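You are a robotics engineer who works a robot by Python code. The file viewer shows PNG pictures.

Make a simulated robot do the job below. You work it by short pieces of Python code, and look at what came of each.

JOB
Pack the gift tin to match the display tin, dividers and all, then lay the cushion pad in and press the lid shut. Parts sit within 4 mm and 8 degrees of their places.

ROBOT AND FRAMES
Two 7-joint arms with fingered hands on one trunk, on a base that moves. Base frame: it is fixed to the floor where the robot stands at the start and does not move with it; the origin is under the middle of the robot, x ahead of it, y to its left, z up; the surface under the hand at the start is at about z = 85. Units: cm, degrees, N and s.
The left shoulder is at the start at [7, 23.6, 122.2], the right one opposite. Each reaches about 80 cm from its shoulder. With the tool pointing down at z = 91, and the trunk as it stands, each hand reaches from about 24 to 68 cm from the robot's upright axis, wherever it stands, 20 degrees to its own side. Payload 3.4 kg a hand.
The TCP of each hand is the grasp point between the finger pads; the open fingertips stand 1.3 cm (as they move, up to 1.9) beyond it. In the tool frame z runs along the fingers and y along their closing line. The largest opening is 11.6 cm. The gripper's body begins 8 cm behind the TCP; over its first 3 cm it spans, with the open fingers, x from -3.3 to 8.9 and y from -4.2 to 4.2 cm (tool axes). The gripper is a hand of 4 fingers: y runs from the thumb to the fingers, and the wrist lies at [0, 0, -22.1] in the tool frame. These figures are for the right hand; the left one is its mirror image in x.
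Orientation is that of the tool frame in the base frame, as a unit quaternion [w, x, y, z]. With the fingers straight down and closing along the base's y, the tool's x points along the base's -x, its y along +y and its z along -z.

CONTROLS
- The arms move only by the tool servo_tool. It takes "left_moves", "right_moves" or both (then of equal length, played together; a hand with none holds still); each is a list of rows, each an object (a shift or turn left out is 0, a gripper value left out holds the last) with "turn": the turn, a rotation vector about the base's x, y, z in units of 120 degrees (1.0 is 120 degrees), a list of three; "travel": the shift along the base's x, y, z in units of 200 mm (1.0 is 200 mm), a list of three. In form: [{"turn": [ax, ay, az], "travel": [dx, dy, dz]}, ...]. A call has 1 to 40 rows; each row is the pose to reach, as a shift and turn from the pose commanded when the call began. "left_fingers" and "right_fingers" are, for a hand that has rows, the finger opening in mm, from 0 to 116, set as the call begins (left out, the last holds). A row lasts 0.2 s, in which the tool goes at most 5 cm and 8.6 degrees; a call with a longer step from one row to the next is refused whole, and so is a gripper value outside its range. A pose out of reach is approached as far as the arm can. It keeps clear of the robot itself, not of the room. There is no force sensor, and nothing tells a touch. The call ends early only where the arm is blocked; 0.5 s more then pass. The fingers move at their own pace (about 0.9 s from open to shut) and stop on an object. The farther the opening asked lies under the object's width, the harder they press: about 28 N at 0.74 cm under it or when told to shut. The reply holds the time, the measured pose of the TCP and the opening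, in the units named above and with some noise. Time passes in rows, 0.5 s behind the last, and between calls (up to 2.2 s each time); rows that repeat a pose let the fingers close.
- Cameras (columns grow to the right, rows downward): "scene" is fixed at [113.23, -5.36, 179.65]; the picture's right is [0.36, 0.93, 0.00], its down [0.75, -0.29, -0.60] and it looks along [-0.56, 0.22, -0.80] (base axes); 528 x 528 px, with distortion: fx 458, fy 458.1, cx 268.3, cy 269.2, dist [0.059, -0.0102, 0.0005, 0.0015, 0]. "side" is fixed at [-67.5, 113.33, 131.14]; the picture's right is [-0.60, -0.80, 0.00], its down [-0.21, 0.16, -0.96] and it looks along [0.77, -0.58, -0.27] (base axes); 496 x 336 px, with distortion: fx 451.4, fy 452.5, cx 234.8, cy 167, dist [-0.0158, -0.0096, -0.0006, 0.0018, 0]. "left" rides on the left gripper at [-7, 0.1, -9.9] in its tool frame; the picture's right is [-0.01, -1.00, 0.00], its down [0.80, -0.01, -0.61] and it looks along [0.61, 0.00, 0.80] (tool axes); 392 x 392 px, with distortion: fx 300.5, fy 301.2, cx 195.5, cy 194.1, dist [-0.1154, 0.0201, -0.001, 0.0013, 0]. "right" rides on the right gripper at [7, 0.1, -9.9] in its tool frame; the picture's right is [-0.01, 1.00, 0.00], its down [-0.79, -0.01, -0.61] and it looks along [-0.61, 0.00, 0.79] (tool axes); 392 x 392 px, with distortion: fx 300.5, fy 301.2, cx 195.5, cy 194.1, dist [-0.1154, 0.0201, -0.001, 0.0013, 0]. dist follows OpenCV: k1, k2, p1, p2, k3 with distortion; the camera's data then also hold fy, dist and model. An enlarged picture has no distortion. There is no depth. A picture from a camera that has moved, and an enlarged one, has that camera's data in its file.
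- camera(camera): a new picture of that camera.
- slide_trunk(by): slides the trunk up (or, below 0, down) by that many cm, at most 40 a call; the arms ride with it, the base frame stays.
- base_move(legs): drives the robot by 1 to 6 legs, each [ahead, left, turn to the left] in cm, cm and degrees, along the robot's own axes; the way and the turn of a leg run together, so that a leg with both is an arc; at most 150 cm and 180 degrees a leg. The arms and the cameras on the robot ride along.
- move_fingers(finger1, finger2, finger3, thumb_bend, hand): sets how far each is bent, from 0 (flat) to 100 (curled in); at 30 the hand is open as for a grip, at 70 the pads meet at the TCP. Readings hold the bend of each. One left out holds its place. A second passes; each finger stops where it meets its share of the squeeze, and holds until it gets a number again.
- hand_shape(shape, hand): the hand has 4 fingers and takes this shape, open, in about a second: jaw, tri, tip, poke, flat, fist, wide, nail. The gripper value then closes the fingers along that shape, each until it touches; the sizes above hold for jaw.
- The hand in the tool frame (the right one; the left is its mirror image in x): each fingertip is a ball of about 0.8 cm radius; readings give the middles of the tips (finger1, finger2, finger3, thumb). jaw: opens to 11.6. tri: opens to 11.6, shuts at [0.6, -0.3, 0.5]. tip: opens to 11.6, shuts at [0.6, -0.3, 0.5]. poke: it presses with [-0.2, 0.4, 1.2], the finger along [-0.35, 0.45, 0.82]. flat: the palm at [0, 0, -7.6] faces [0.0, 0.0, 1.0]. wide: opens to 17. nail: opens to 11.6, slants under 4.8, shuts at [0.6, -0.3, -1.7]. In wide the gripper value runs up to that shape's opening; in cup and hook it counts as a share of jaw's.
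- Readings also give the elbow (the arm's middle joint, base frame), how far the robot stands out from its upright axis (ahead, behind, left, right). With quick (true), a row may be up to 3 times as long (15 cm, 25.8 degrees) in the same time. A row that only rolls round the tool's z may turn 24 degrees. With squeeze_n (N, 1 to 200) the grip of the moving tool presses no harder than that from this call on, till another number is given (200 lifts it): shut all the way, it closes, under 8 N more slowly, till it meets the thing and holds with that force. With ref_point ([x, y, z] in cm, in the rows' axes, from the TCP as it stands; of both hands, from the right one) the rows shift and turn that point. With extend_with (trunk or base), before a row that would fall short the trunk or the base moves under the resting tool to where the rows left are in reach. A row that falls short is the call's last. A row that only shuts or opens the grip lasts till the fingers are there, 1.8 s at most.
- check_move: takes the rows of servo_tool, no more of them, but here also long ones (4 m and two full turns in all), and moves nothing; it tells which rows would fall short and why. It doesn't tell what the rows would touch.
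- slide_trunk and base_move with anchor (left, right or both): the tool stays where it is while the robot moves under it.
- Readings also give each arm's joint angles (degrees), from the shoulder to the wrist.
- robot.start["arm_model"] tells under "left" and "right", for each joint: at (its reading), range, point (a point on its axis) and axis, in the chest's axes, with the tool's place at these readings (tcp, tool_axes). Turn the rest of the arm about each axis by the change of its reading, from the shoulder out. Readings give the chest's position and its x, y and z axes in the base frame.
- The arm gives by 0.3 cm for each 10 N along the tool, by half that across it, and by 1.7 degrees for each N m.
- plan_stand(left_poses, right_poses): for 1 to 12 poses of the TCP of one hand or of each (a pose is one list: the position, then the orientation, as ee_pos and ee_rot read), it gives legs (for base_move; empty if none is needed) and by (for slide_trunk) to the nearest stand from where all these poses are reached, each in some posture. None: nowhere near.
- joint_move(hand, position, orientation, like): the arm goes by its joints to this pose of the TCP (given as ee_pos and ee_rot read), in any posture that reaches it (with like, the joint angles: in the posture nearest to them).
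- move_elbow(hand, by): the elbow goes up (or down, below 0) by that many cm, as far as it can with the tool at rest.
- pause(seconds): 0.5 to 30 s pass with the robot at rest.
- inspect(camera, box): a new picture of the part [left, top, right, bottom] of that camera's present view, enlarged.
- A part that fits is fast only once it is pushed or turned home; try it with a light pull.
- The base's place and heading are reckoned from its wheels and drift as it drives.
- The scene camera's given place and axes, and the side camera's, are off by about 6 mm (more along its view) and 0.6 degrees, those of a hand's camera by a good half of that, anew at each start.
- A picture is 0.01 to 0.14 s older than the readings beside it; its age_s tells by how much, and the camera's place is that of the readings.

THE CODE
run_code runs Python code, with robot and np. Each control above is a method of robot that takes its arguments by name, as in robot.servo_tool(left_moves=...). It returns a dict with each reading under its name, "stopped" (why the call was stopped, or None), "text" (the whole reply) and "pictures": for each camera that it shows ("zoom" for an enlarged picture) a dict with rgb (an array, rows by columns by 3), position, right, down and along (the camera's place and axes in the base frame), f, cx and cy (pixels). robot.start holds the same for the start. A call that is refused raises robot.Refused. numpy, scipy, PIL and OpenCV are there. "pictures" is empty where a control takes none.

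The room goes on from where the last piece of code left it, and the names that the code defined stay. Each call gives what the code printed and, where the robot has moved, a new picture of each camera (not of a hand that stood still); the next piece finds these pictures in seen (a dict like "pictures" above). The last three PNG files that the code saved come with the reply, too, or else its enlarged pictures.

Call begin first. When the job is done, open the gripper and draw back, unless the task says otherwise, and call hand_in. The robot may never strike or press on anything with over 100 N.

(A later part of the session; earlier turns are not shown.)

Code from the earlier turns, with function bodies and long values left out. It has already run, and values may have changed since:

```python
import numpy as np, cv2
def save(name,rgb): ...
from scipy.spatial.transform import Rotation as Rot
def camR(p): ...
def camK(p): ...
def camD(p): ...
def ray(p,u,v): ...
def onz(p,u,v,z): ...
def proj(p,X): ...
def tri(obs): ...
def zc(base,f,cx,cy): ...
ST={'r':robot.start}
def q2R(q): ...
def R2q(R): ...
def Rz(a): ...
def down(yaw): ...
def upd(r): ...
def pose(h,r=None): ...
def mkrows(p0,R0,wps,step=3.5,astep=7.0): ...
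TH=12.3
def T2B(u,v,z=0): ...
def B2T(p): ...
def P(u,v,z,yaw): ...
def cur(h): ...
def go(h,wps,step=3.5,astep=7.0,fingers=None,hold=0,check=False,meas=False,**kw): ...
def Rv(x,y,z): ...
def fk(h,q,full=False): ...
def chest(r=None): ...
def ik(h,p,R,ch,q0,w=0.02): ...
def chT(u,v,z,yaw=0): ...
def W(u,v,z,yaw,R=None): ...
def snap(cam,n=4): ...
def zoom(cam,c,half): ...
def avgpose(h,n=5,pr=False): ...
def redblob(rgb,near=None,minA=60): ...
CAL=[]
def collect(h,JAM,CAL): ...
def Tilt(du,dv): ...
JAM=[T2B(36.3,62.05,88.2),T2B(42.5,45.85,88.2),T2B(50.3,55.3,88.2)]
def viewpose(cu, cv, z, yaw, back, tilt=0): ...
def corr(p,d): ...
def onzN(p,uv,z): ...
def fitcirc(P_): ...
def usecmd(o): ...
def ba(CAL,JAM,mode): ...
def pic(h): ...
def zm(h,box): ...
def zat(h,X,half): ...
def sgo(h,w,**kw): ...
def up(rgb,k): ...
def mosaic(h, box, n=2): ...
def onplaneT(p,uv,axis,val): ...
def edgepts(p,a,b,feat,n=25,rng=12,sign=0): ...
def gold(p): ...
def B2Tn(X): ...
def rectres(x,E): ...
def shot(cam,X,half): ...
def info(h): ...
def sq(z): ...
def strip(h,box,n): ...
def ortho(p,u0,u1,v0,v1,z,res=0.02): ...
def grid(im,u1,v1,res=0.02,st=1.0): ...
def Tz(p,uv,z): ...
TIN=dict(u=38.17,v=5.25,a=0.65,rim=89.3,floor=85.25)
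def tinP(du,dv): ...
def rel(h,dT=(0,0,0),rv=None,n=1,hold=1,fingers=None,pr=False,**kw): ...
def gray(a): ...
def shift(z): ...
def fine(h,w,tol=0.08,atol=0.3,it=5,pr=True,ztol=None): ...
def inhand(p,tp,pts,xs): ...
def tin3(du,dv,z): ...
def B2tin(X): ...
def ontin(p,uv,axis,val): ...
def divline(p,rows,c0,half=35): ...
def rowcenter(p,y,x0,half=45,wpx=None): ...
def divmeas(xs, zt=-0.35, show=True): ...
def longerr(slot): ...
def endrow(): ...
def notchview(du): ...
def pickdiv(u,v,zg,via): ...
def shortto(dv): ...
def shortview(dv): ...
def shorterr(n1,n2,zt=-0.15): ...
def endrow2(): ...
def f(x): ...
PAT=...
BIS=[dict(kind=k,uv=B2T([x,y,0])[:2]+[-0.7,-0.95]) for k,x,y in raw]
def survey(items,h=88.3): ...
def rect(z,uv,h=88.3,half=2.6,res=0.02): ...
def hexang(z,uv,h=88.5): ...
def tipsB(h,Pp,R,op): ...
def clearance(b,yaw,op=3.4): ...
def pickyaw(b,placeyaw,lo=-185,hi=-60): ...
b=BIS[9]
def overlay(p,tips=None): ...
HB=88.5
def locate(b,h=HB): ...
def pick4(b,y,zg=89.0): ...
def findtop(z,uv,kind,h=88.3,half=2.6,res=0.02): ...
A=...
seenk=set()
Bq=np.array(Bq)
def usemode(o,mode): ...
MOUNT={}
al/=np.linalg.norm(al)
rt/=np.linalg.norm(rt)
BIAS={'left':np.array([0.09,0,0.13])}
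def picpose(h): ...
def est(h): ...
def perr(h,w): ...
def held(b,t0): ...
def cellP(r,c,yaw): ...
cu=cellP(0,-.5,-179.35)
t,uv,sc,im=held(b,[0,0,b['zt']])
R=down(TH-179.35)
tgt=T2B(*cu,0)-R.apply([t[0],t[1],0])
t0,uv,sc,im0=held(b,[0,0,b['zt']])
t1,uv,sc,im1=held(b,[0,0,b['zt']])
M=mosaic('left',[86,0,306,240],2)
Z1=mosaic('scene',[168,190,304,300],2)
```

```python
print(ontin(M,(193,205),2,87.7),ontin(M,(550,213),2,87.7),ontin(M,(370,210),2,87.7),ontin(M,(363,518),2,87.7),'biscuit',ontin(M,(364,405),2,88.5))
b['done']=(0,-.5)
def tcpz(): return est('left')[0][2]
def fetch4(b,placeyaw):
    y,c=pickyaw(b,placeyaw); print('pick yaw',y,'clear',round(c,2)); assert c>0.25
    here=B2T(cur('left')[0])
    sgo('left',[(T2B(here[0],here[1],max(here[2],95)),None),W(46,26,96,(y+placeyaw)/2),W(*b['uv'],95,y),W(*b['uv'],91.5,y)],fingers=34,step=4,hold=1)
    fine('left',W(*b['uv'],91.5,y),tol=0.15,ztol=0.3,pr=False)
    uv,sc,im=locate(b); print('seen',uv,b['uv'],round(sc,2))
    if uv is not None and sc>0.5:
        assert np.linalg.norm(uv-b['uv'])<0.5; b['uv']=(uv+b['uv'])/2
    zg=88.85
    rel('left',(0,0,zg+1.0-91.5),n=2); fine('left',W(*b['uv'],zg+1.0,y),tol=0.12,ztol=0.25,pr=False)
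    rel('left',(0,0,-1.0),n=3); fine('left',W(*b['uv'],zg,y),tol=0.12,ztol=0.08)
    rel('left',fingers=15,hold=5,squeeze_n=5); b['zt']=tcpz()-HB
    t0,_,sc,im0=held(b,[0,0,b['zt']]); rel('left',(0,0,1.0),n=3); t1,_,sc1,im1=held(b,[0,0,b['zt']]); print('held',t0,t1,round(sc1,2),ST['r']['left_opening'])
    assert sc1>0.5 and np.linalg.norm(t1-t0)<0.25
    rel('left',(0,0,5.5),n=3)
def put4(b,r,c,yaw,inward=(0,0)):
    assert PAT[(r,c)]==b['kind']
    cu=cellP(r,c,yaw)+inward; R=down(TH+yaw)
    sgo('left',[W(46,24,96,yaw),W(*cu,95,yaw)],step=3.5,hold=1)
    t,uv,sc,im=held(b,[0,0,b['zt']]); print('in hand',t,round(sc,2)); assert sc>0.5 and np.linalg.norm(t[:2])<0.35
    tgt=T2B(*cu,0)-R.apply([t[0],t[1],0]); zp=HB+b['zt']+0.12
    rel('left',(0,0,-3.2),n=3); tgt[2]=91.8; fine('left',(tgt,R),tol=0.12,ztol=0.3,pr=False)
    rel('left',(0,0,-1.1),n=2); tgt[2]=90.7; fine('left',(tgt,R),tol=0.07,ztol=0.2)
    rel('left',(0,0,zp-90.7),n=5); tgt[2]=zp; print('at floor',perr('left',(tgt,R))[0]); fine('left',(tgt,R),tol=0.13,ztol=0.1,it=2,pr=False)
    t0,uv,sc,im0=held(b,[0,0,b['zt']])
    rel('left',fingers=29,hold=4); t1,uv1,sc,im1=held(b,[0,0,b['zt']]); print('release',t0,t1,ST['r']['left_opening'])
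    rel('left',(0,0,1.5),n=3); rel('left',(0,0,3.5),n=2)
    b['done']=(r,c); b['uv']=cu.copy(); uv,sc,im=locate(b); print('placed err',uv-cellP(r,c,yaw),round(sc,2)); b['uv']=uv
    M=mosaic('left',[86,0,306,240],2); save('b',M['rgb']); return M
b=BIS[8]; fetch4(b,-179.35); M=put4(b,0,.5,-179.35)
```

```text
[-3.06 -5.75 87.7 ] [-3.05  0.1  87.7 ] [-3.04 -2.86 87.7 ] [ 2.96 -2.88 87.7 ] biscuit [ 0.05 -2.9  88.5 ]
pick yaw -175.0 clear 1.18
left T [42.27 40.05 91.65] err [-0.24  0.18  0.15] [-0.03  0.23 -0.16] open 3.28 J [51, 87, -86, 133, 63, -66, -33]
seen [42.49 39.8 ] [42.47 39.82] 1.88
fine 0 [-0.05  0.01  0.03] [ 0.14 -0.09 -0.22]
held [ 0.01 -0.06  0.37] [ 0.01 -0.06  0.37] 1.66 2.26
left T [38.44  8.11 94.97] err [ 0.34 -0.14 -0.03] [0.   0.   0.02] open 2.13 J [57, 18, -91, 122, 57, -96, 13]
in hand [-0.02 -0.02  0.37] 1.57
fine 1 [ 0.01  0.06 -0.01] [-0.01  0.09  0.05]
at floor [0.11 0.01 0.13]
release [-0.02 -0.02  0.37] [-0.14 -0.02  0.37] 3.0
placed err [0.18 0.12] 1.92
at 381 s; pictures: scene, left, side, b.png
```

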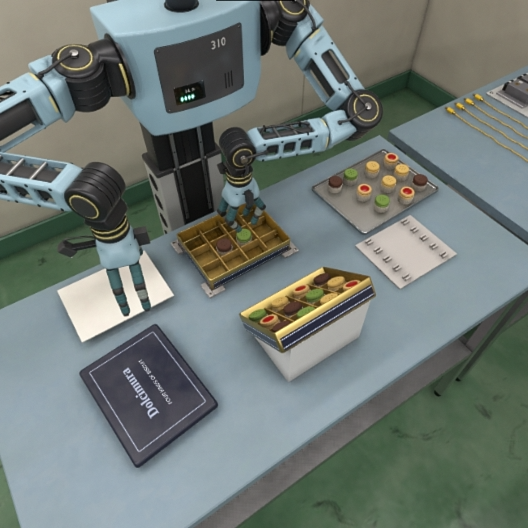

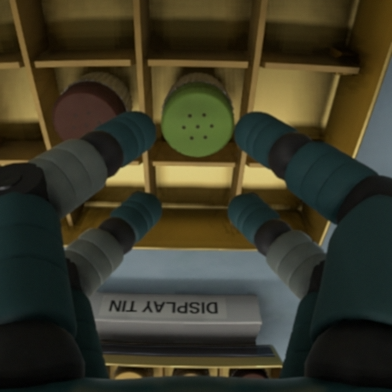

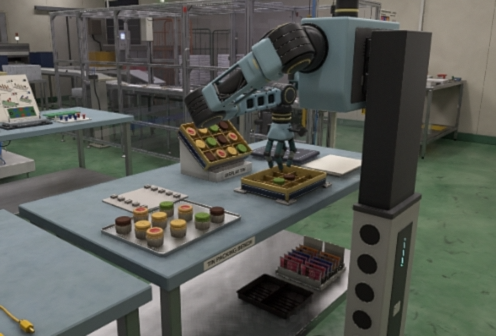

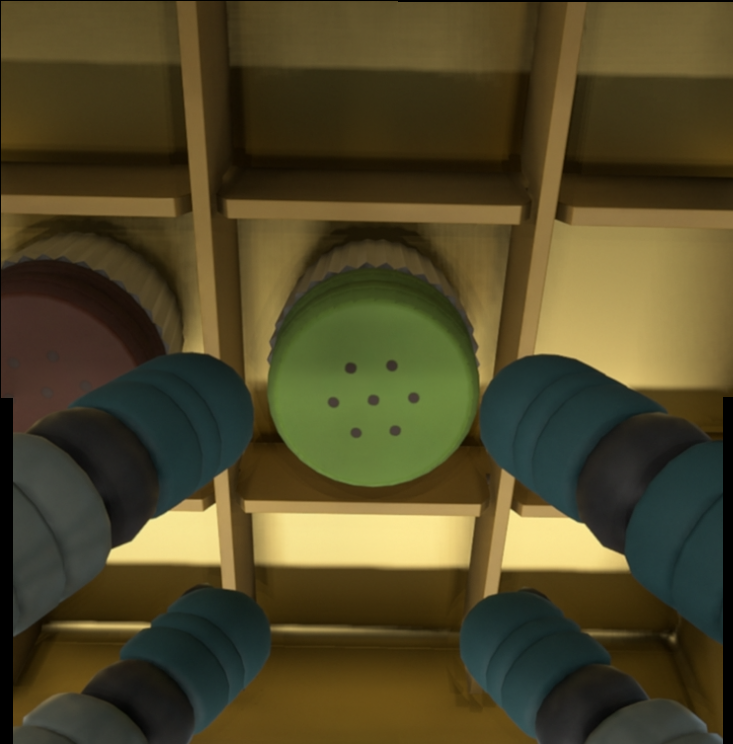

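```python
print(ontin(M,(203,207),2,87.7),ontin(M,(546,213),2,87.7),ontin(M,(375,212),2,87.7),ontin(M,(365,508),2,87.7),'biscuit',ontin(M,(373,400),2,88.5))
b=BIS[10]; fetch4(b,-179.35); M=put4(b,1,-.5,-179.35,inward=(-0.12,0))
Z1=mosaic('scene',[168,190,304,300],2); save('c',Z1['rgb'])
```

```text
[-2.97  0.21 87.7 ] [-2.96  6.11 87.7 ] [-2.93  3.16 87.7 ] [ 3.05  3.07 87.7 ] biscuit [ 0.18  3.19 88.5 ]
pick yaw -70.0 clear 0.97
left T [48.46 47.45 91.62] err [-0.16 -0.1   0.12] [ 0.1  -0.06 -0.2 ] open 3.51 J [40, 86, -69, 115, 74, -65, 52]
seen [48.64 47.46] [48.64 47.5 ] 1.98
fine 0 [ 0.08 -0.01  0.04] [ 0.06 -0.05 -0.23]
held [0.12 0.02 0.33] [0.12 0.02 0.33] 1.98 2.14
left T [44.02  2.55 95.1 ] err [-0.01  0.1   0.1 ] [ 0.1   0.13 -0.09] open 2.08 J [56, 7, -84, 102, 57, -98, 3]
in hand [0.08 0.02 0.33] 1.78
fine 4 [-0.04 -0.07  0.02] [ 0.15  0.17 -0.04]
at floor [-0.17  0.02  0.03]
release [0.1  0.02 0.33] [0.08 0.02 0.33] 2.97
placed err [-0.16 -0.08] 1.9
at 415 s; pictures: scene, left, side, b.png, c.png
```

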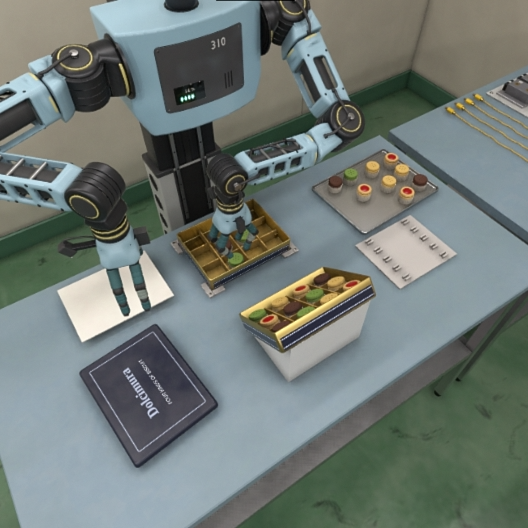

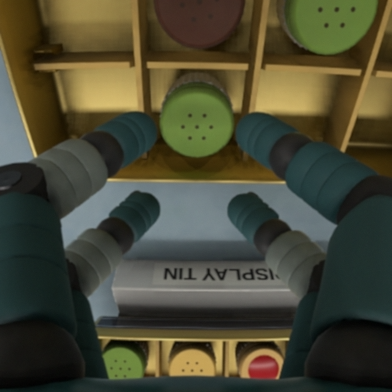

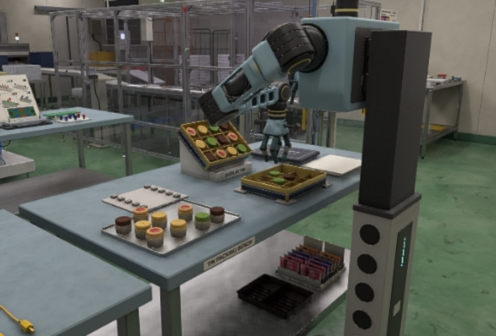

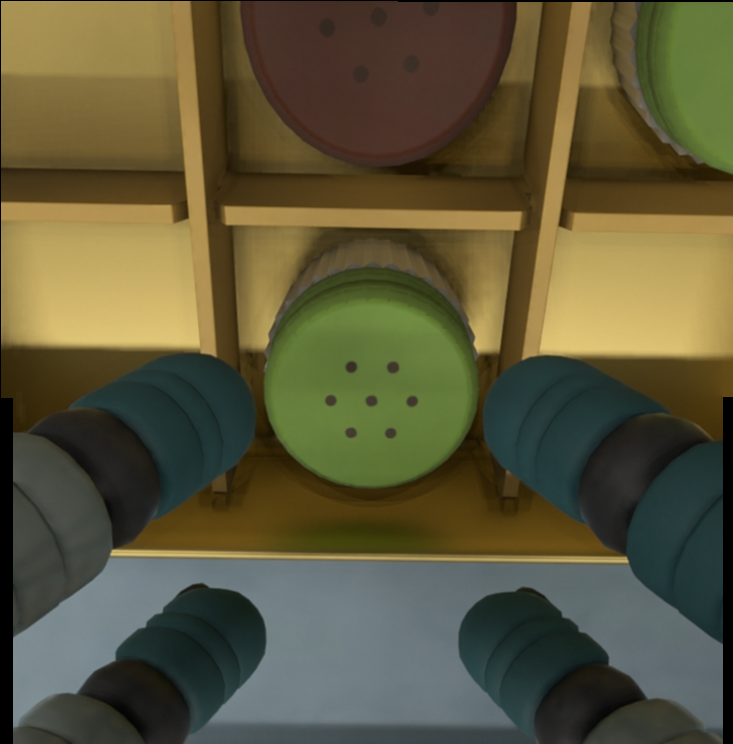

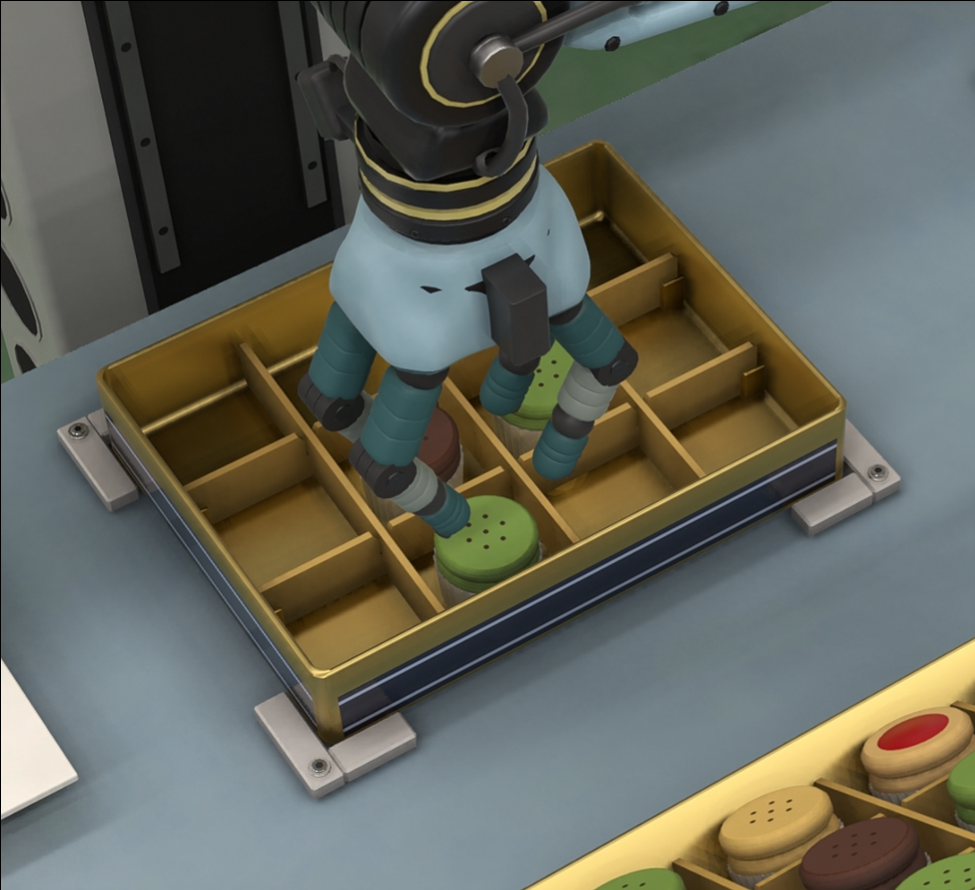

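```python
b=BIS[6]; fetch4(b,-179.35); M=put4(b,1,.5,-179.35,inward=(-0.1,0)); save('a',M['rgb'])
b=BIS[4]; fetch4(b,-179.35); M=put4(b,-1,-.5,-179.35,inward=(0.1,0))
Z1=mosaic('scene',[168,190,304,300],2); save('c',Z1['rgb'])
```

```text
pick yaw -172.0 clear 1.56
left T [43.7  54.59 91.58] err [-0.01  0.2   0.08] [-0.02  0.11 -0.15] open 3.45 J [43, 98, -79, 114, 80, -56, -62]
seen [43.69 54.33] [43.67 54.39] 1.98
fine 1 [0.02 0.01 0.  ] [-0.01  0.08 -0.15]
held [-0.02  0.02  0.37] [-0.02  0.02  0.37] 1.96 2.15
left T [44.04  8.5  95.16] err [0.05 0.13 0.16] [-0.23 -0.03 -0.21] open 2.11 J [55, 19, -83, 114, 57, -98, 1]
in hand [-0.04  0.02  0.37] 1.94
fine 2 [ 0.05 -0.   -0.05] [-0.19  0.03 -0.15]
at floor [-0.01 -0.01 -0.05]
release [-0.04  0.02  0.37] [-0.04  0.02  0.37] 2.96
placed err [-0.24  0.06] 1.97
pick yaw -90.0 clear 0.37
left T [41.89 60.87 91.41] err [-0.09 -0.13 -0.09] [ 0.14  0.18 -0.05] open 3.45 J [38, 102, -77, 106, 89, -50, 5]
seen [42.01 61.  ] [42.01 60.98] 1.99
fine 1 [ 0.08 -0.07 -0.03] [ 0.08  0.09 -0.11]
held [0.06 0.08 0.32] [0.06 0.08 0.32] 1.98 2.27
left T [32.38  2.3  94.86] err [ 0.01 -0.01 -0.14] [-0.23 -0.03  0.02] open 2.19 J [52, 3, -94, 117, 52, -101, 22]
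in hand [0.02 0.06 0.32] 1.93
fine 3 [-0.03  0.04 -0.03] [-0.17  0.12  0.05]
at floor [ 0.07 -0.07  0.02]
release [0.02 0.06 0.32] [-0.06  0.04  0.32] 3.05
placed err [ 0.2 -0.1] 1.96
at 470 s; pictures: scene, left, side, a.png, b.png, c.png
```

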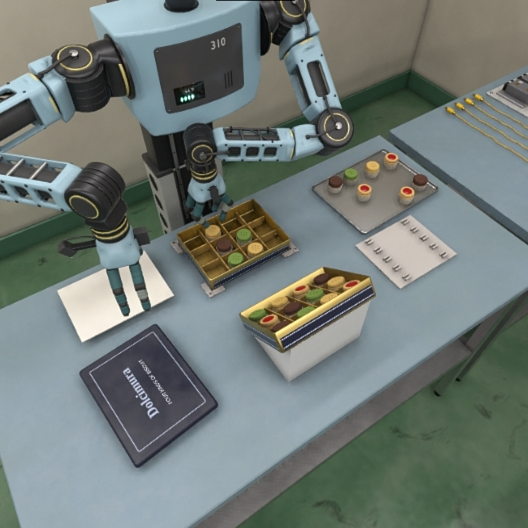

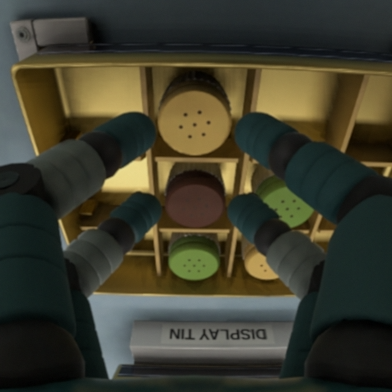

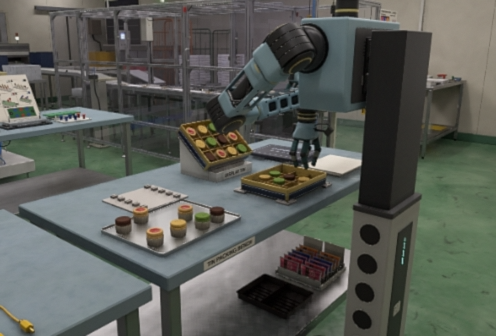

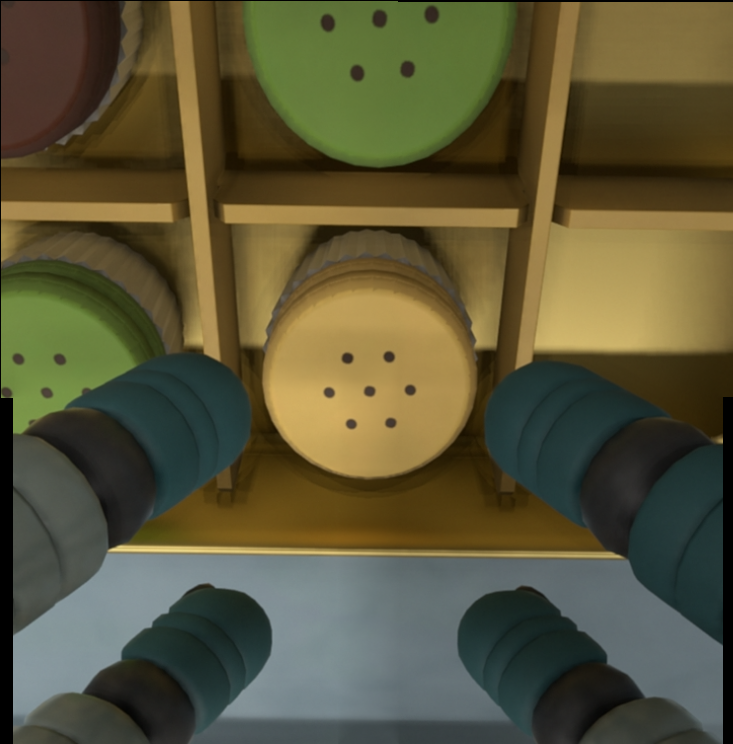

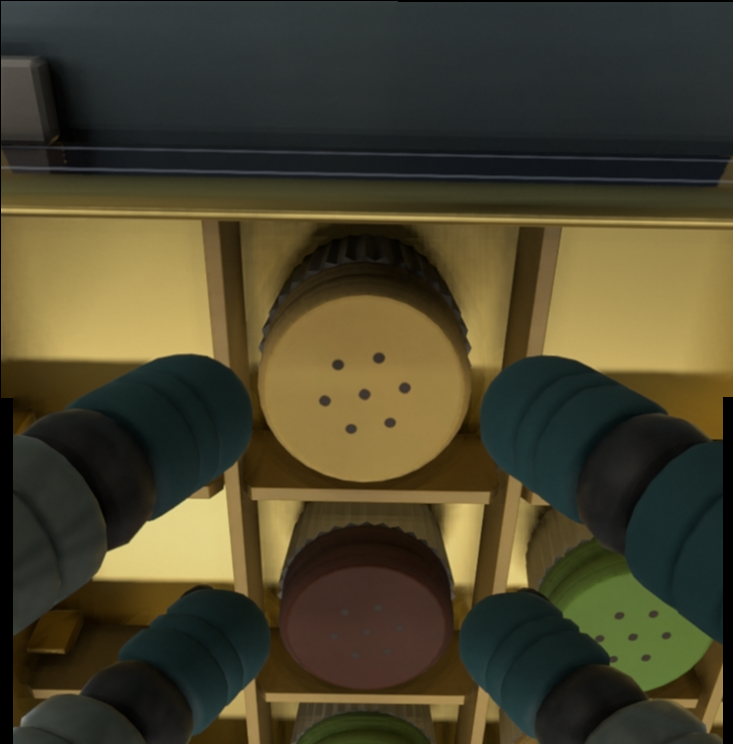

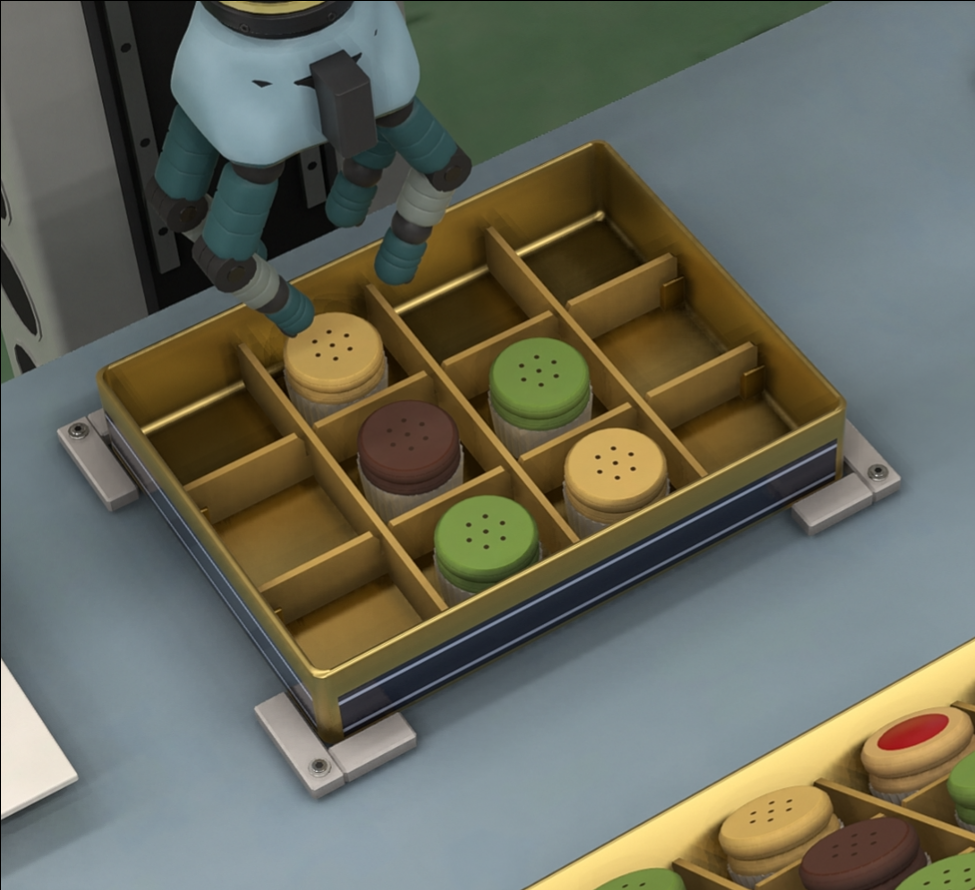

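```python
b=BIS[7]; fetch4(b,-179.35); M=put4(b,-1,.5,-179.35,inward=(0.04,0)); save('a',M['rgb'])
b=BIS[2]; fetch4(b,-89.35); M=put4(b,0,1.5,-89.35,inward=(0,-0.06))
Z1=mosaic('scene',[168,190,304,300],2); save('c',Z1['rgb'])
```

```text
pick yaw -179.0 clear 2.74
left T [42.63 46.38 91.62] err [0.03 0.21 0.12] [-0.24  0.09 -0.33] open 3.59 J [49, 94, -85, 127, 69, -60, -51]
seen [42.43 46.21] [42.55 46.18] 1.0
fine 3 [-0.    0.04 -0.01] [ 0.21  0.13 -0.25]
held [-0.03  0.    0.34] [-0.03  0.    0.34] 1.0 2.38
left T [32.27  8.17 95.34] err [ 0.04 -0.07  0.34] [-0.11 -0.01  0.02] open 2.29 J [51, 16, -94, 129, 51, -101, 22]
in hand [-0.05 -0.01  0.34] 1.0
fine 0 [-0.03 -0.03  0.04] [-0.14  0.08  0.05]
at floor [ 0.13 -0.17 -0.04]
release [-0.05 -0.01  0.34] [-0.15 -0.01  0.34] 2.96
placed err [ 0.05 -0.19] 1.0
pick yaw -83.0 clear 2.53
left T [36.13 55.09 91.44] err [-0.24  0.47 -0.06] [ 0.16  0.03 -0.08] open 3.48 J [27, 112, -77, 125, 79, -40, 28]
seen [36.21 54.78] [36.27 54.58] 1.98
fine 0 [ 0.12 -0.1   0.07] [-0.01  0.07 -0.13]
held [ 0.02 -0.02  0.41] [ 0.02 -0.02  0.41] 1.98 2.29
left T [38.26 14.04 94.78] err [ 0.2  -0.01 -0.22] [-0.05 -0.25 -0.2 ] open 2.16 J [40, 30, -78, 131, 47, -105, 91]
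in hand [-0.04 -0.04  0.41] 1.98
fine 3 [0.02 0.03 0.1 ] [ 0.15 -0.03 -0.06]
at floor [0.22 0.04 0.09]
release [-0.06 -0.04  0.41] [-0.08 -0.06  0.41] 2.98
placed err [-0.08 -0.02] 1.98
at 524 s; pictures: scene, left, side, a.png, b.png, c.png
```

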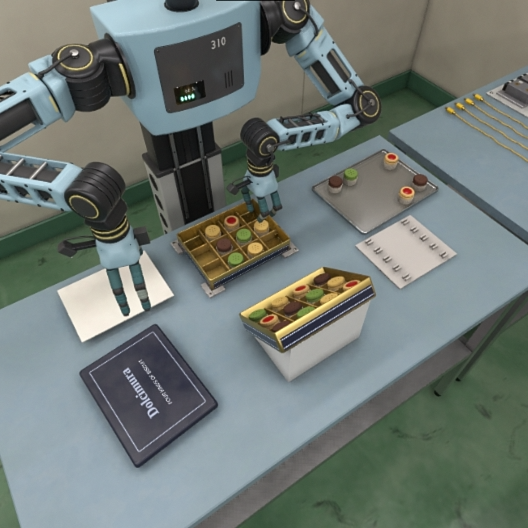

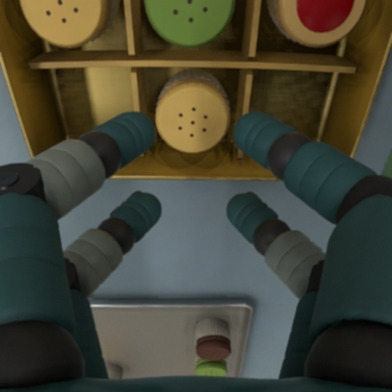

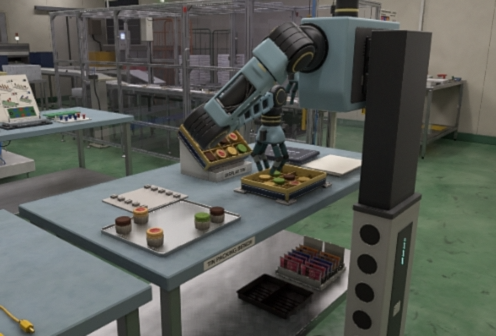

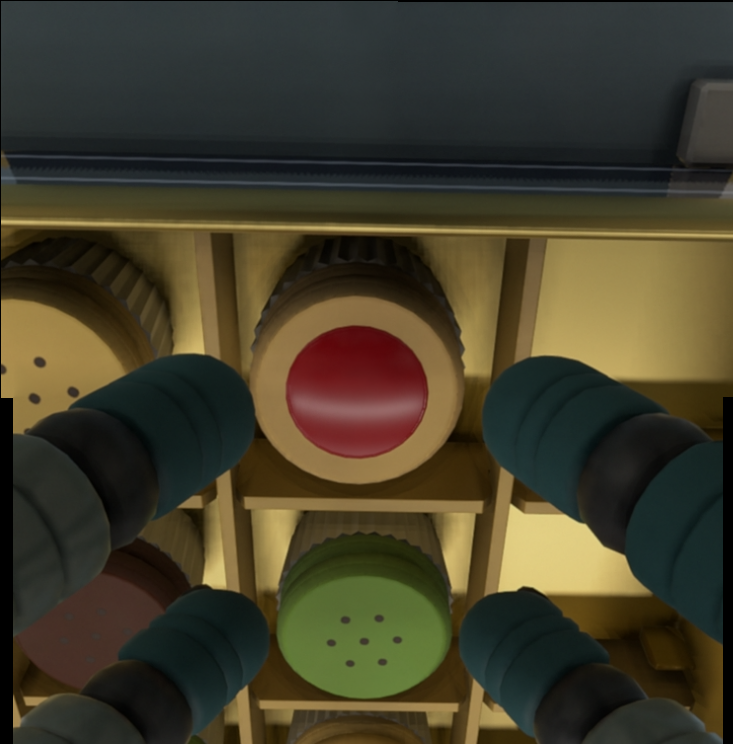

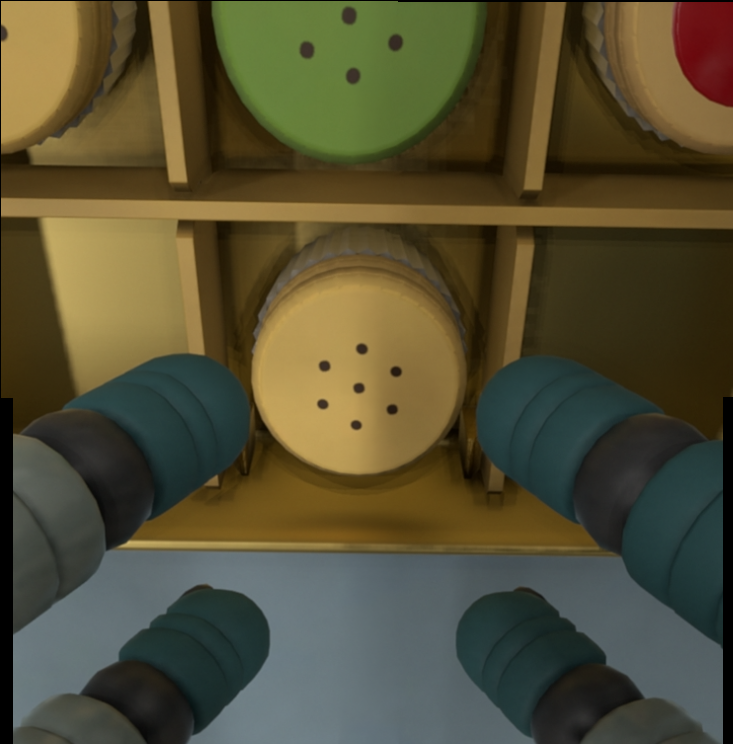

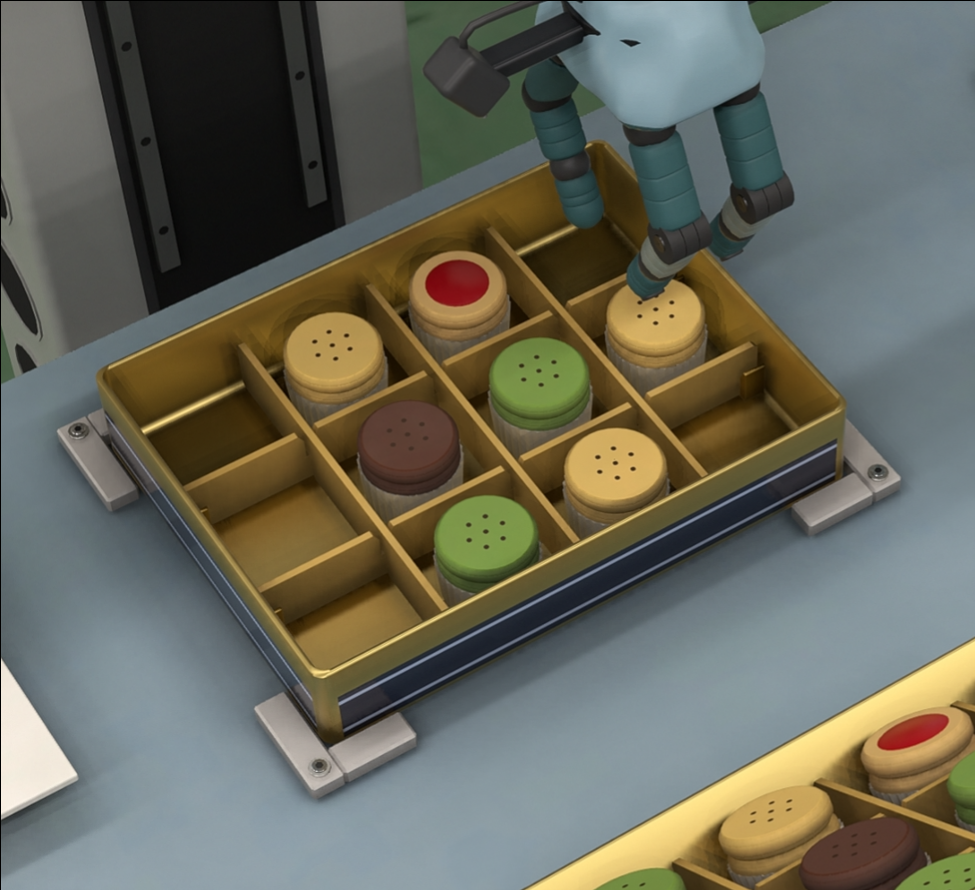

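```python
print(ST['r']['left_elbow'])
rel('left',(0,0,2),n=1); r=upd(robot.move_elbow(hand='left',by=6)); print(r['left_elbow'],r['left_joint angles'],B2T(pose('left')[0]-cur('left')[0]))
b=BIS[3]; fetch4(b,-89.35); M=put4(b,0,-1.5,-89.35,inward=(0,0.06))
def tiltR(yaw,tau): return down(TH+yaw)*Rot.from_euler('y',tau,degrees=True)
for tau in (25,-25):
    R=tiltR(-135,tau); print(tau,'wrist dir',B2T(R.apply([0,0,-1])),'far pair',B2T(R.apply([1.9,0,0.8])),'cam',B2T(R.apply([-7,0,-9.9])))
```

```text
[25.59, 51.09, 111.34]
[31.14, 52.42, 118.32] [62.1, 31.6, -94.0, 133.2, 59.7, -92.9, 102.7] [-0.2   0.07  0.07]
pick yaw -89.0 clear 6.54
left T [36.36 61.89 91.42] err [-0.11  0.05 -0.08] [-0.11  0.23 -0.06] open 3.52 J [60, 111, -102, 111, 86, -50, 2]
seen [36.47 61.76] [36.46 61.82] 1.0
fine 0 [ 0.04 -0.05 -0.01] [-0.03  0.29  0.  ]
held [0.06 0.03 0.35] [0.06 0.03 0.34] 1.0 2.26
left T [38.33 -3.49 95.27] err [0.03 0.11 0.27] [ 0.07  0.09 -0.2 ] open 2.08 J [61, -6, -93, 97, 61, -94, 105]
in hand [0.01 0.04 0.35] 1.0
fine 0 [ 0.06  0.02 -0.14] [ 0.22  0.19 -0.12]
at floor [ 0.03 -0.02 -0.13]
release [0.   0.04 0.35] [-0.03  0.03  0.35] 2.77
placed err [-0.03  0.12] 1.0
25 wrist dir [-0.3  -0.3   0.91] far pair [1.46 1.46 0.08] cam [-7.44 -7.44  6.01]
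-25 wrist dir [0.3  0.3  0.91] far pair [ 0.98  0.98 -1.53] cam [-1.53 -1.53 11.93]
at 553 s; pictures: scene, left, side, b.png
```

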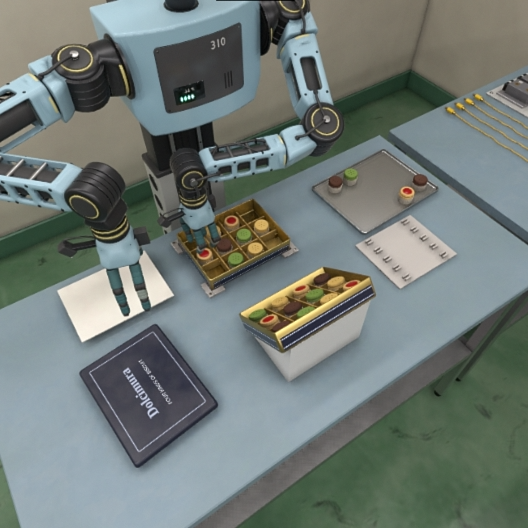

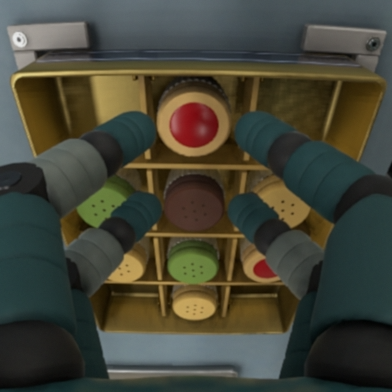

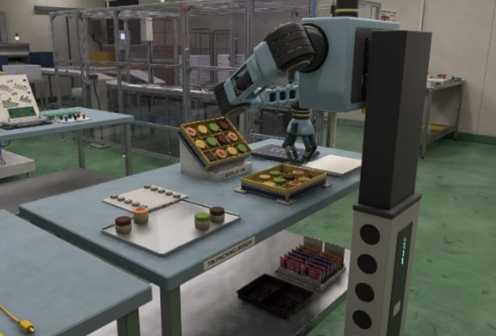

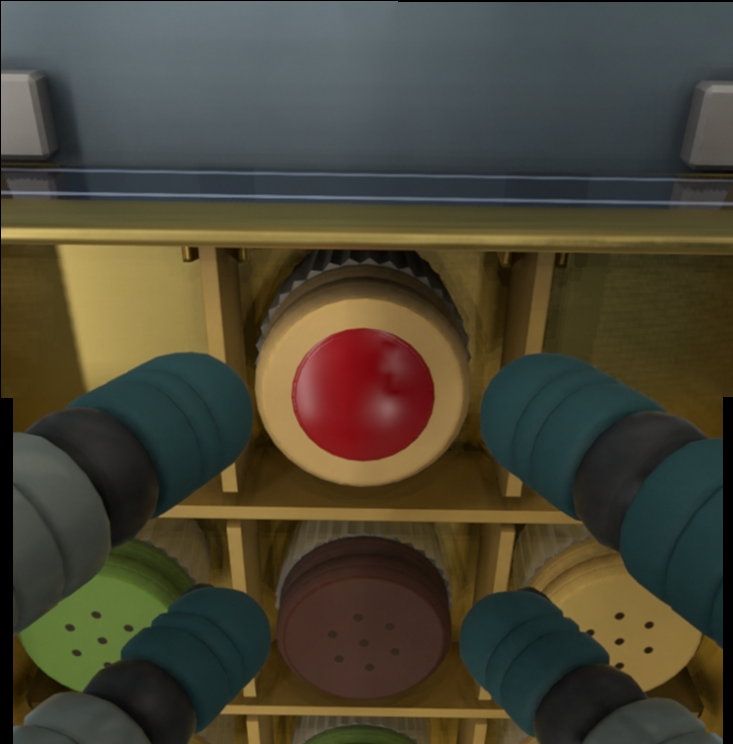

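```python
TAU=-27; PIN=np.array([1.9,0,0.65])
def pinchpose(uv,z,yaw,tau=None):
    R=tiltR(yaw,TAU if tau is None else tau); return (T2B(uv[0],uv[1],z)-R.apply(PIN),R)
qn=np.array(ST['r']['left_joint angles']); ch=chest(); print(B2T(ch[0]))
CY={(1,-1.5):-45,(-1,-1.5):-135,(-1,1.5):-225,(1,1.5):-315}
for k,y in CY.items():
    for z in (88.2,96):
        q0=np.array([65,15,-95,115,60,-90,105+(y+90)])
        q,e,mg=ik('left',*pinchpose(cellP(*k,y),z,y+0.65),ch,q0); _,_,pp=fk('left',q,True); print(k,y,z,np.round(q).astype(int),round(e,2),round(mg.min()),mg.argmin()+1,'elbow',B2T(ch[0]+ch[1]@pp[3]),'wrist',B2T(ch[0]+ch[1]@pp[5]))
for i in (0,1,5,11):
    for y in (-45,-90,-135,-180,-225,-270):
        q0=np.array([60,95,-85,120,80,-60,25+(y+90)])
        q,e,mg=ik('left',*pinchpose(BIS[i]['uv'],88.2,y),ch,q0); q2,e2,mg2=ik('left',*pinchpose(BIS[i]['uv'],95,y),ch,q); print(i,BIS[i]['kind'],y,np.round(q).astype(int),round(e,2),round(mg.min()),mg.argmin()+1,'| up',round(e2,2),round(mg2.min()),mg2.argmin()+1)
```

```text
[ 12.76   9.   130.16]
(1, -1.5) -45 88.2 [ 19   3 -71 102   6 -81 120] 0.0 26 2 elbow [ 29.34  31.29 104.54] wrist [ 38.01   2.47 109.38]
(1, -1.5) -45 96 [ 35   4 -76 111  19 -92 131] 0.0 23 6 elbow [ 36.07  31.54 108.21] wrist [ 38.01   2.47 117.18]
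(-1, -1.5) -135 88.2 [ 45   7 -92 102  62 -71  48] 0.0 30 2 elbow [ 38.93  32.97 110.66] wrist [ 38.39   2.52 109.38]
(-1, -1.5) -135 96 [ 60   7 -93 111  74 -71  58] 0.0 30 2 elbow [ 43.34  32.59 116.31] wrist [ 38.39   2.52 117.18]
(-1, 1.5) -225 88.2 [  69   14 -114  112   83  -86  -31] 0.0 29 6 elbow [ 44.72  36.11 119.63] wrist [ 38.33   8.13 109.38]
(-1, 1.5) -225 96 [  85   13 -112  122   98  -84  -27] 0.0 22 4 elbow [ 46.71  35.8  126.84] wrist [ 38.33   8.13 117.18]
(1, 1.5) -315 88.2 [  77   10 -120  113   54  -92 -110] 0.0 23 6 elbow [ 46.    34.33 122.7 ] wrist [ 37.94   8.13 109.38]
(1, 1.5) -315 96 [  96    8 -119  122   71  -88 -106] 0.0 22 4 elbow [ 47.08  33.36 131.64] wrist [ 37.94   8.13 117.18]
0 choc -45 [ 32 107 -97 135  32 -11 107] 0.01 9 4 | up 0.5 0 4
0 choc -90 [ 30 102 -84 126 105 -32   2] 0.0 18 4 | up 0.01 9 4
0 choc -135 [ 34  91 -78 120  97 -60 -25] 0.0 24 4 | up 0.0 15 4
0 choc -180 [ 44  81 -85 121  81 -80 -49] 0.0 23 4 | up 0.0 14 4
0 choc -225 [ 54  75 -98 129  61 -90 -73] 0.0 15 4 | up 0.01 6 4
0 choc -270 [  44   76  -97  138   33  -93 -105] 0.01 6 4 | up 1.88 0 4
1 green -45 [ 35 111 -99 127 108  -8  30] 0.0 17 4 | up 0.01 8 4
1 green -90 [ 42 105 -94 117 117 -38 -15] 0.0 27 4 | up 0.0 18 4
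1 green -135 [ 47  95 -91 113 102 -62 -38] 0.0 31 4 | up 0.0 22 4
1 green -180 [ 37  87 -78 117  83 -78 -60] 0.0 27 4 | up 0.0 19 4
1 green -225 [ 42  84 -86 126  60 -86 -84] 0.0 18 4 | up 0.01 8 4
1 green -270 [  27   88  -80  137   32  -83 -113] 0.01 7 4 | up 1.3 0 4
5 choc -45 [ 53  93 -96  82 138 -40   3] 0.0 26 5 | up 0.0 39 5
5 choc -90 [  8  75 -29  62 111 -77 -30] 0.0 38 6 | up 0.0 34 6
5 choc -135 [ 55  70 -85  53 109 -86 -67] 0.0 29 6 | up 0.0 23 6
5 choc -180 [ 64  69 -95  63  92 -86 -95] 0.0 29 6 | up 0.0 21 6
5 choc -225 [  59   75  -91   83   70  -82 -120] 0.0 33 6 | up 0.0 24 6
5 choc -270 [  53   85  -90  101   51  -68 -147] 0.0 25 7 | up 0.0 32 7
11 jam -45 [ 44  93 -85  95 123 -33  22] 0.0 41 5 | up 0.0 41 4
11 jam -90 [ 12  78 -38  78 112 -68 -17] 0.0 47 6 | up 0.0 45 6
11 jam -135 [ 55  71 -84  68 107 -83 -54] 0.0 32 6 | up 0.0 26 6
11 jam -180 [ 67  66 -97  73  93 -87 -83] 0.0 28 6 | up 0.0 21 6
11 jam -225 [  65   69  -97   89   71  -86 -109] 0.0 29 6 | up 0.0 22 6
11 jam -270 [  59   78  -94  106   50  -76 -138] 0.0 34 7 | up 0.0 30 7
at 553 s; pictures: none, as the robot has not moved
```

```python
def pinchyaw(b,placeyaw,lo,hi,pref):
    c=[]
    for y in np.arange(lo,hi,1.0):
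        if b['hex'] is not None and abs((b['hex']+placeyaw-y-(90+TIN['a'])+30)%60-30)>0.6: continue
        p,R=pinchpose(b['uv'],88.2,y); tp=B2Tn(p+R.apply([[1.9,3.3,.65],[1.9,-3.3,.65]]))[:,:2]
        cl=min([np.linalg.norm(tp-x['uv'],axis=1).min()-2.85 for x in BIS if x is not b and not x.get('done')]+[9])
        c.append((min(cl,0.8)-abs(y-pref)*0.001,y,cl))
    return max(c)[1:]
def hover2(b,placeyaw,lo,hi,pref):
    y,c=pinchyaw(b,placeyaw,lo,hi,pref); print('yaw',y,'clear',c); assert c>0.4; b['y']=y
    here=B2T(cur('left')[0])
    sgo('left',[(T2B(here[0],here[1],max(here[2],96)),None),pinchpose((45,26),95,y,-14)],fingers=50,step=4)
    sgo('left',[pinchpose(b['uv'],94,y),pinchpose(b['uv'],91,y)],hold=1)
def grip2(b):
    y=b['y']; fine('left',pinchpose(b['uv'],91,y),tol=0.15,ztol=0.3,pr=False)
    uv,sc,im=locate(b); print('seen',uv,b['uv'],round(sc,2))
    if uv is not None and sc>0.5:
        assert np.linalg.norm(uv-b['uv'])<0.5; b['uv']=(uv+b['uv'])/2
    rel('left',(0,0,-1.8),n=2); fine('left',pinchpose(b['uv'],89.2,y),tol=0.1,ztol=0.25,pr=False)
    rel('left',(0,0,-1.05),n=3); fine('left',pinchpose(b['uv'],88.15,y),tol=0.08,ztol=0.08,it=6)
    tp,tR=est('left'); b['t']=PIN+tR.inv().apply([0,0,HB-(tp+tR.apply(PIN))[2]])
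    ta,_,sc,ima=held(b,b['t']); print('before',B2T(tR.apply(ta-PIN)))
    rel('left',fingers=33,hold=5,squeeze_n=5); info('left')
    t0,_,sc,im0=held(b,b['t']); rel('left',(0,0,1.0),n=3); t1,_,sc1,im1=held(b,b['t']); print('held',B2T(tR.apply(t0-PIN)),B2T(tR.apply(t1-PIN)),round(sc1,2)); info('left')
    save('a',np.hstack([ima,im0,im1])); save('b',up(shot('side',T2B(*b['uv'],89),20)['rgb'],2))
b=BIS[1]; hover2(b,-134.35,-190,-100,-140); grip2(b)
```

```text
yaw -132.0 clear 1.3705210405905883
left T [43.61 24.95 96.01] err [-0.3   0.15 -0.08] [-0.02 -0.32  0.2 ] open 4.98 J [64, 63, -89, 129, 80, -74, 24]
left T [34.28 46.46 92.28] err [-0.08  0.35 -0.16] [ 0.17 -0.15  0.16] open 4.97 J [61, 100, -101, 118, 102, -65, -34]
seen [35.08 47.17] [35.22 47.15] 1.96
fine 3 [-0.08 -0.05  0.03] [-0.1  -0.14  0.15]
before [-0.    0.02  0.32]
jaw 3.29 [59.0, 57.0, 58.0, 59.0] [[-1.91, 2.5, 0.46], [1.89, 2.6, 0.58], [1.89, -2.55, 0.48], [-1.87, -2.43, 0.5]]
held [ 0.02 -0.02  0.32] [0.02 0.02 0.32] 1.97
jaw 3.33 [59.0, 58.0, 58.0, 59.0] [[-1.91, 2.5, 0.46], [1.89, 2.6, 0.58], [1.89, -2.55, 0.48], [-1.87, -2.43, 0.5]]
at 568 s; pictures: scene, left, side, a.png, b.png
```

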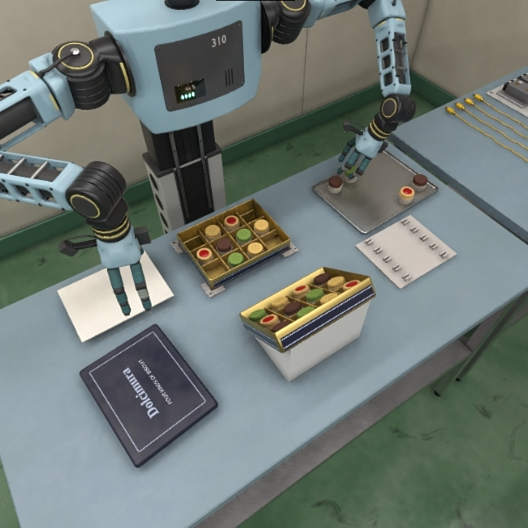

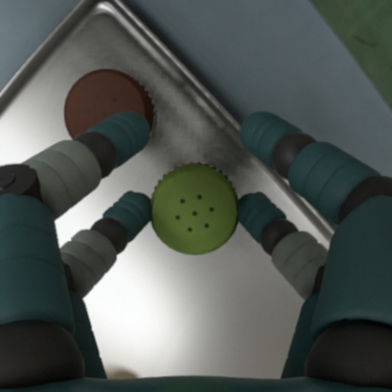

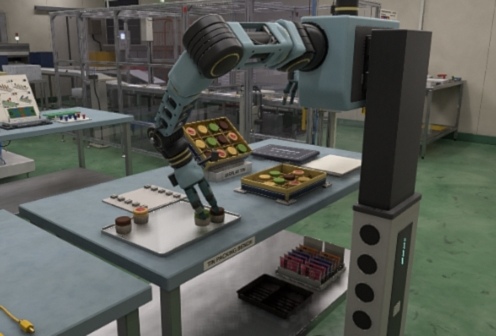

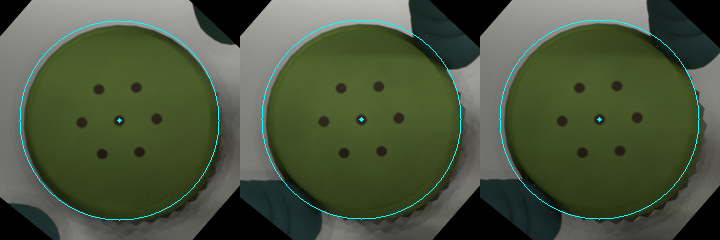

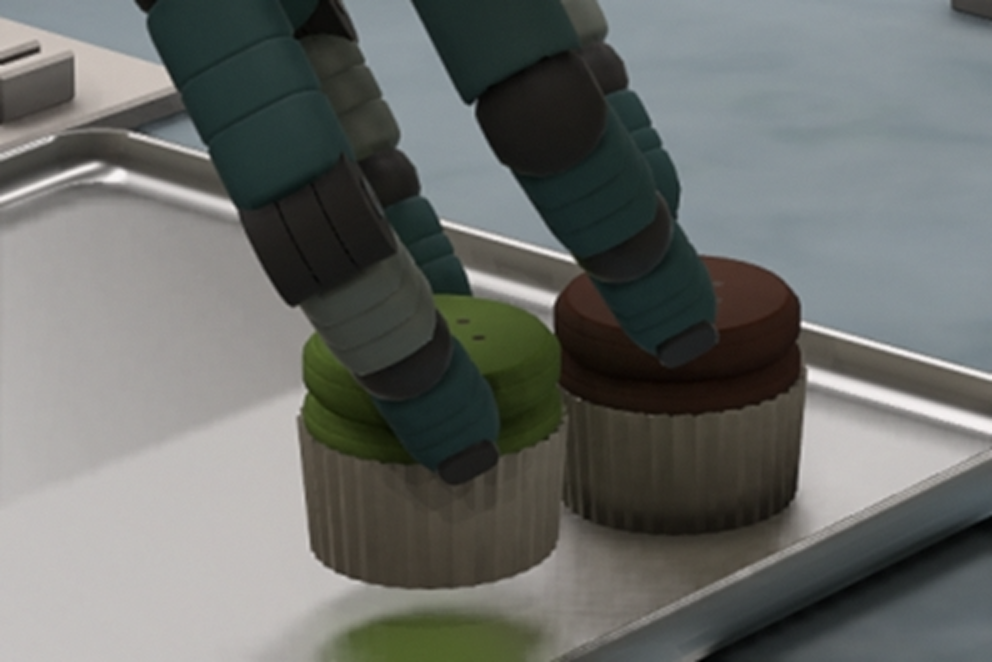

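```python
def over2(b,r,c,yaw,inw=0.06):
    assert PAT[(r,c)]==b['kind']
    rel('left',(0,0,5.5),n=3)
    cu=cellP(r,c,-135)+np.array([-np.sign(r),-np.sign(c)])*inw; b['cu']=cu; b['py']=yaw; b['rc']=(r,c)
    sgo('left',[pinchpose((45,24),95,(yaw+b['y'])/2)],step=3.5)
    sgo('left',[pinchpose(cu,94,yaw)],step=3.5,hold=1)
    t,uv,sc,im=held(b,b['t']); R=tiltR(yaw,TAU); off=R.apply(t-PIN); off[2]=0; print('in hand',B2T(off),round(sc,2)); assert sc>0.5 and np.linalg.norm(off)<0.35
    b['off']=off; rel('left',(0,0,-2.5),n=3); fine('left',tg2(b,91.5),tol=0.12,ztol=0.3,pr=False)
    rel('left',(0,0,-1.1),n=2); fine('left',tg2(b,90.4),tol=0.07,ztol=0.2)
    return cornerview(b)
def tg2(b,z): p,R=pinchpose(b['cu'],z,b['py']); return (p-b['off'],R)
def cornerview(b):
    M=mosaic('left',[76,60,316,300],2); im=M['rgb'].copy(); r,c=b['rc']
    for a0,a1 in [((r*8.745,c/1.5*3),(r*8.745,c/1.5*11.7)),((r*1,c/1.5*11.7),(r*8.745,c/1.5*11.7))]:
        for s in np.linspace(0,1,30):
            q=proj(M,tin3(a0[0]+(a1[0]-a0[0])*s,a0[1]+(a1[1]-a0[1])*s+0.05,89.2))[0]; cv2.circle(im,(int(round(q[0])),int(round(q[1]))),1,(255,0,0),-1)
    for a0,a1 in [((r*2.965,c/1.5*3),(r*2.965,c/1.5*11.5)),((r*1,c/1.5*5.93),(r*8.5,c/1.5*5.93))]:
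        for s in np.linspace(0,1,30):
            q=proj(M,tin3(a0[0]+(a1[0]-a0[0])*s,a0[1]+(a1[1]-a0[1])*s+0.14,87.7))[0]; cv2.circle(im,(int(round(q[0])),int(round(q[1]))),1,(0,0,255),-1)
    save('a',im); print('pic minus est',B2T(picpose('left')[0]-est('left')[0])); return M
M=over2(b,-1,-1.5,-134.35)
```

```text
left T [43.94 22.77 96.59] err [-0.06 -0.23  0.15] [-0.   -0.11  0.2 ] open 3.21 J [63, 60, -87, 120, 94, -72, 12]
left T [31.73 -4.66 95.39] err [ 0.31  0.02 -0.05] [ 0.14  0.17 -0.18] open 3.26 J [60, 6, -96, 108, 73, -68, 57]
in hand [0.06 0.08 0.  ] 1.97
fine 0 [ 0.05  0.02 -0.03] [ 0.21  0.11 -0.21]
pic minus est [0.06 0.05 0.07]
at 578 s; pictures: scene, left, side, a.png
```

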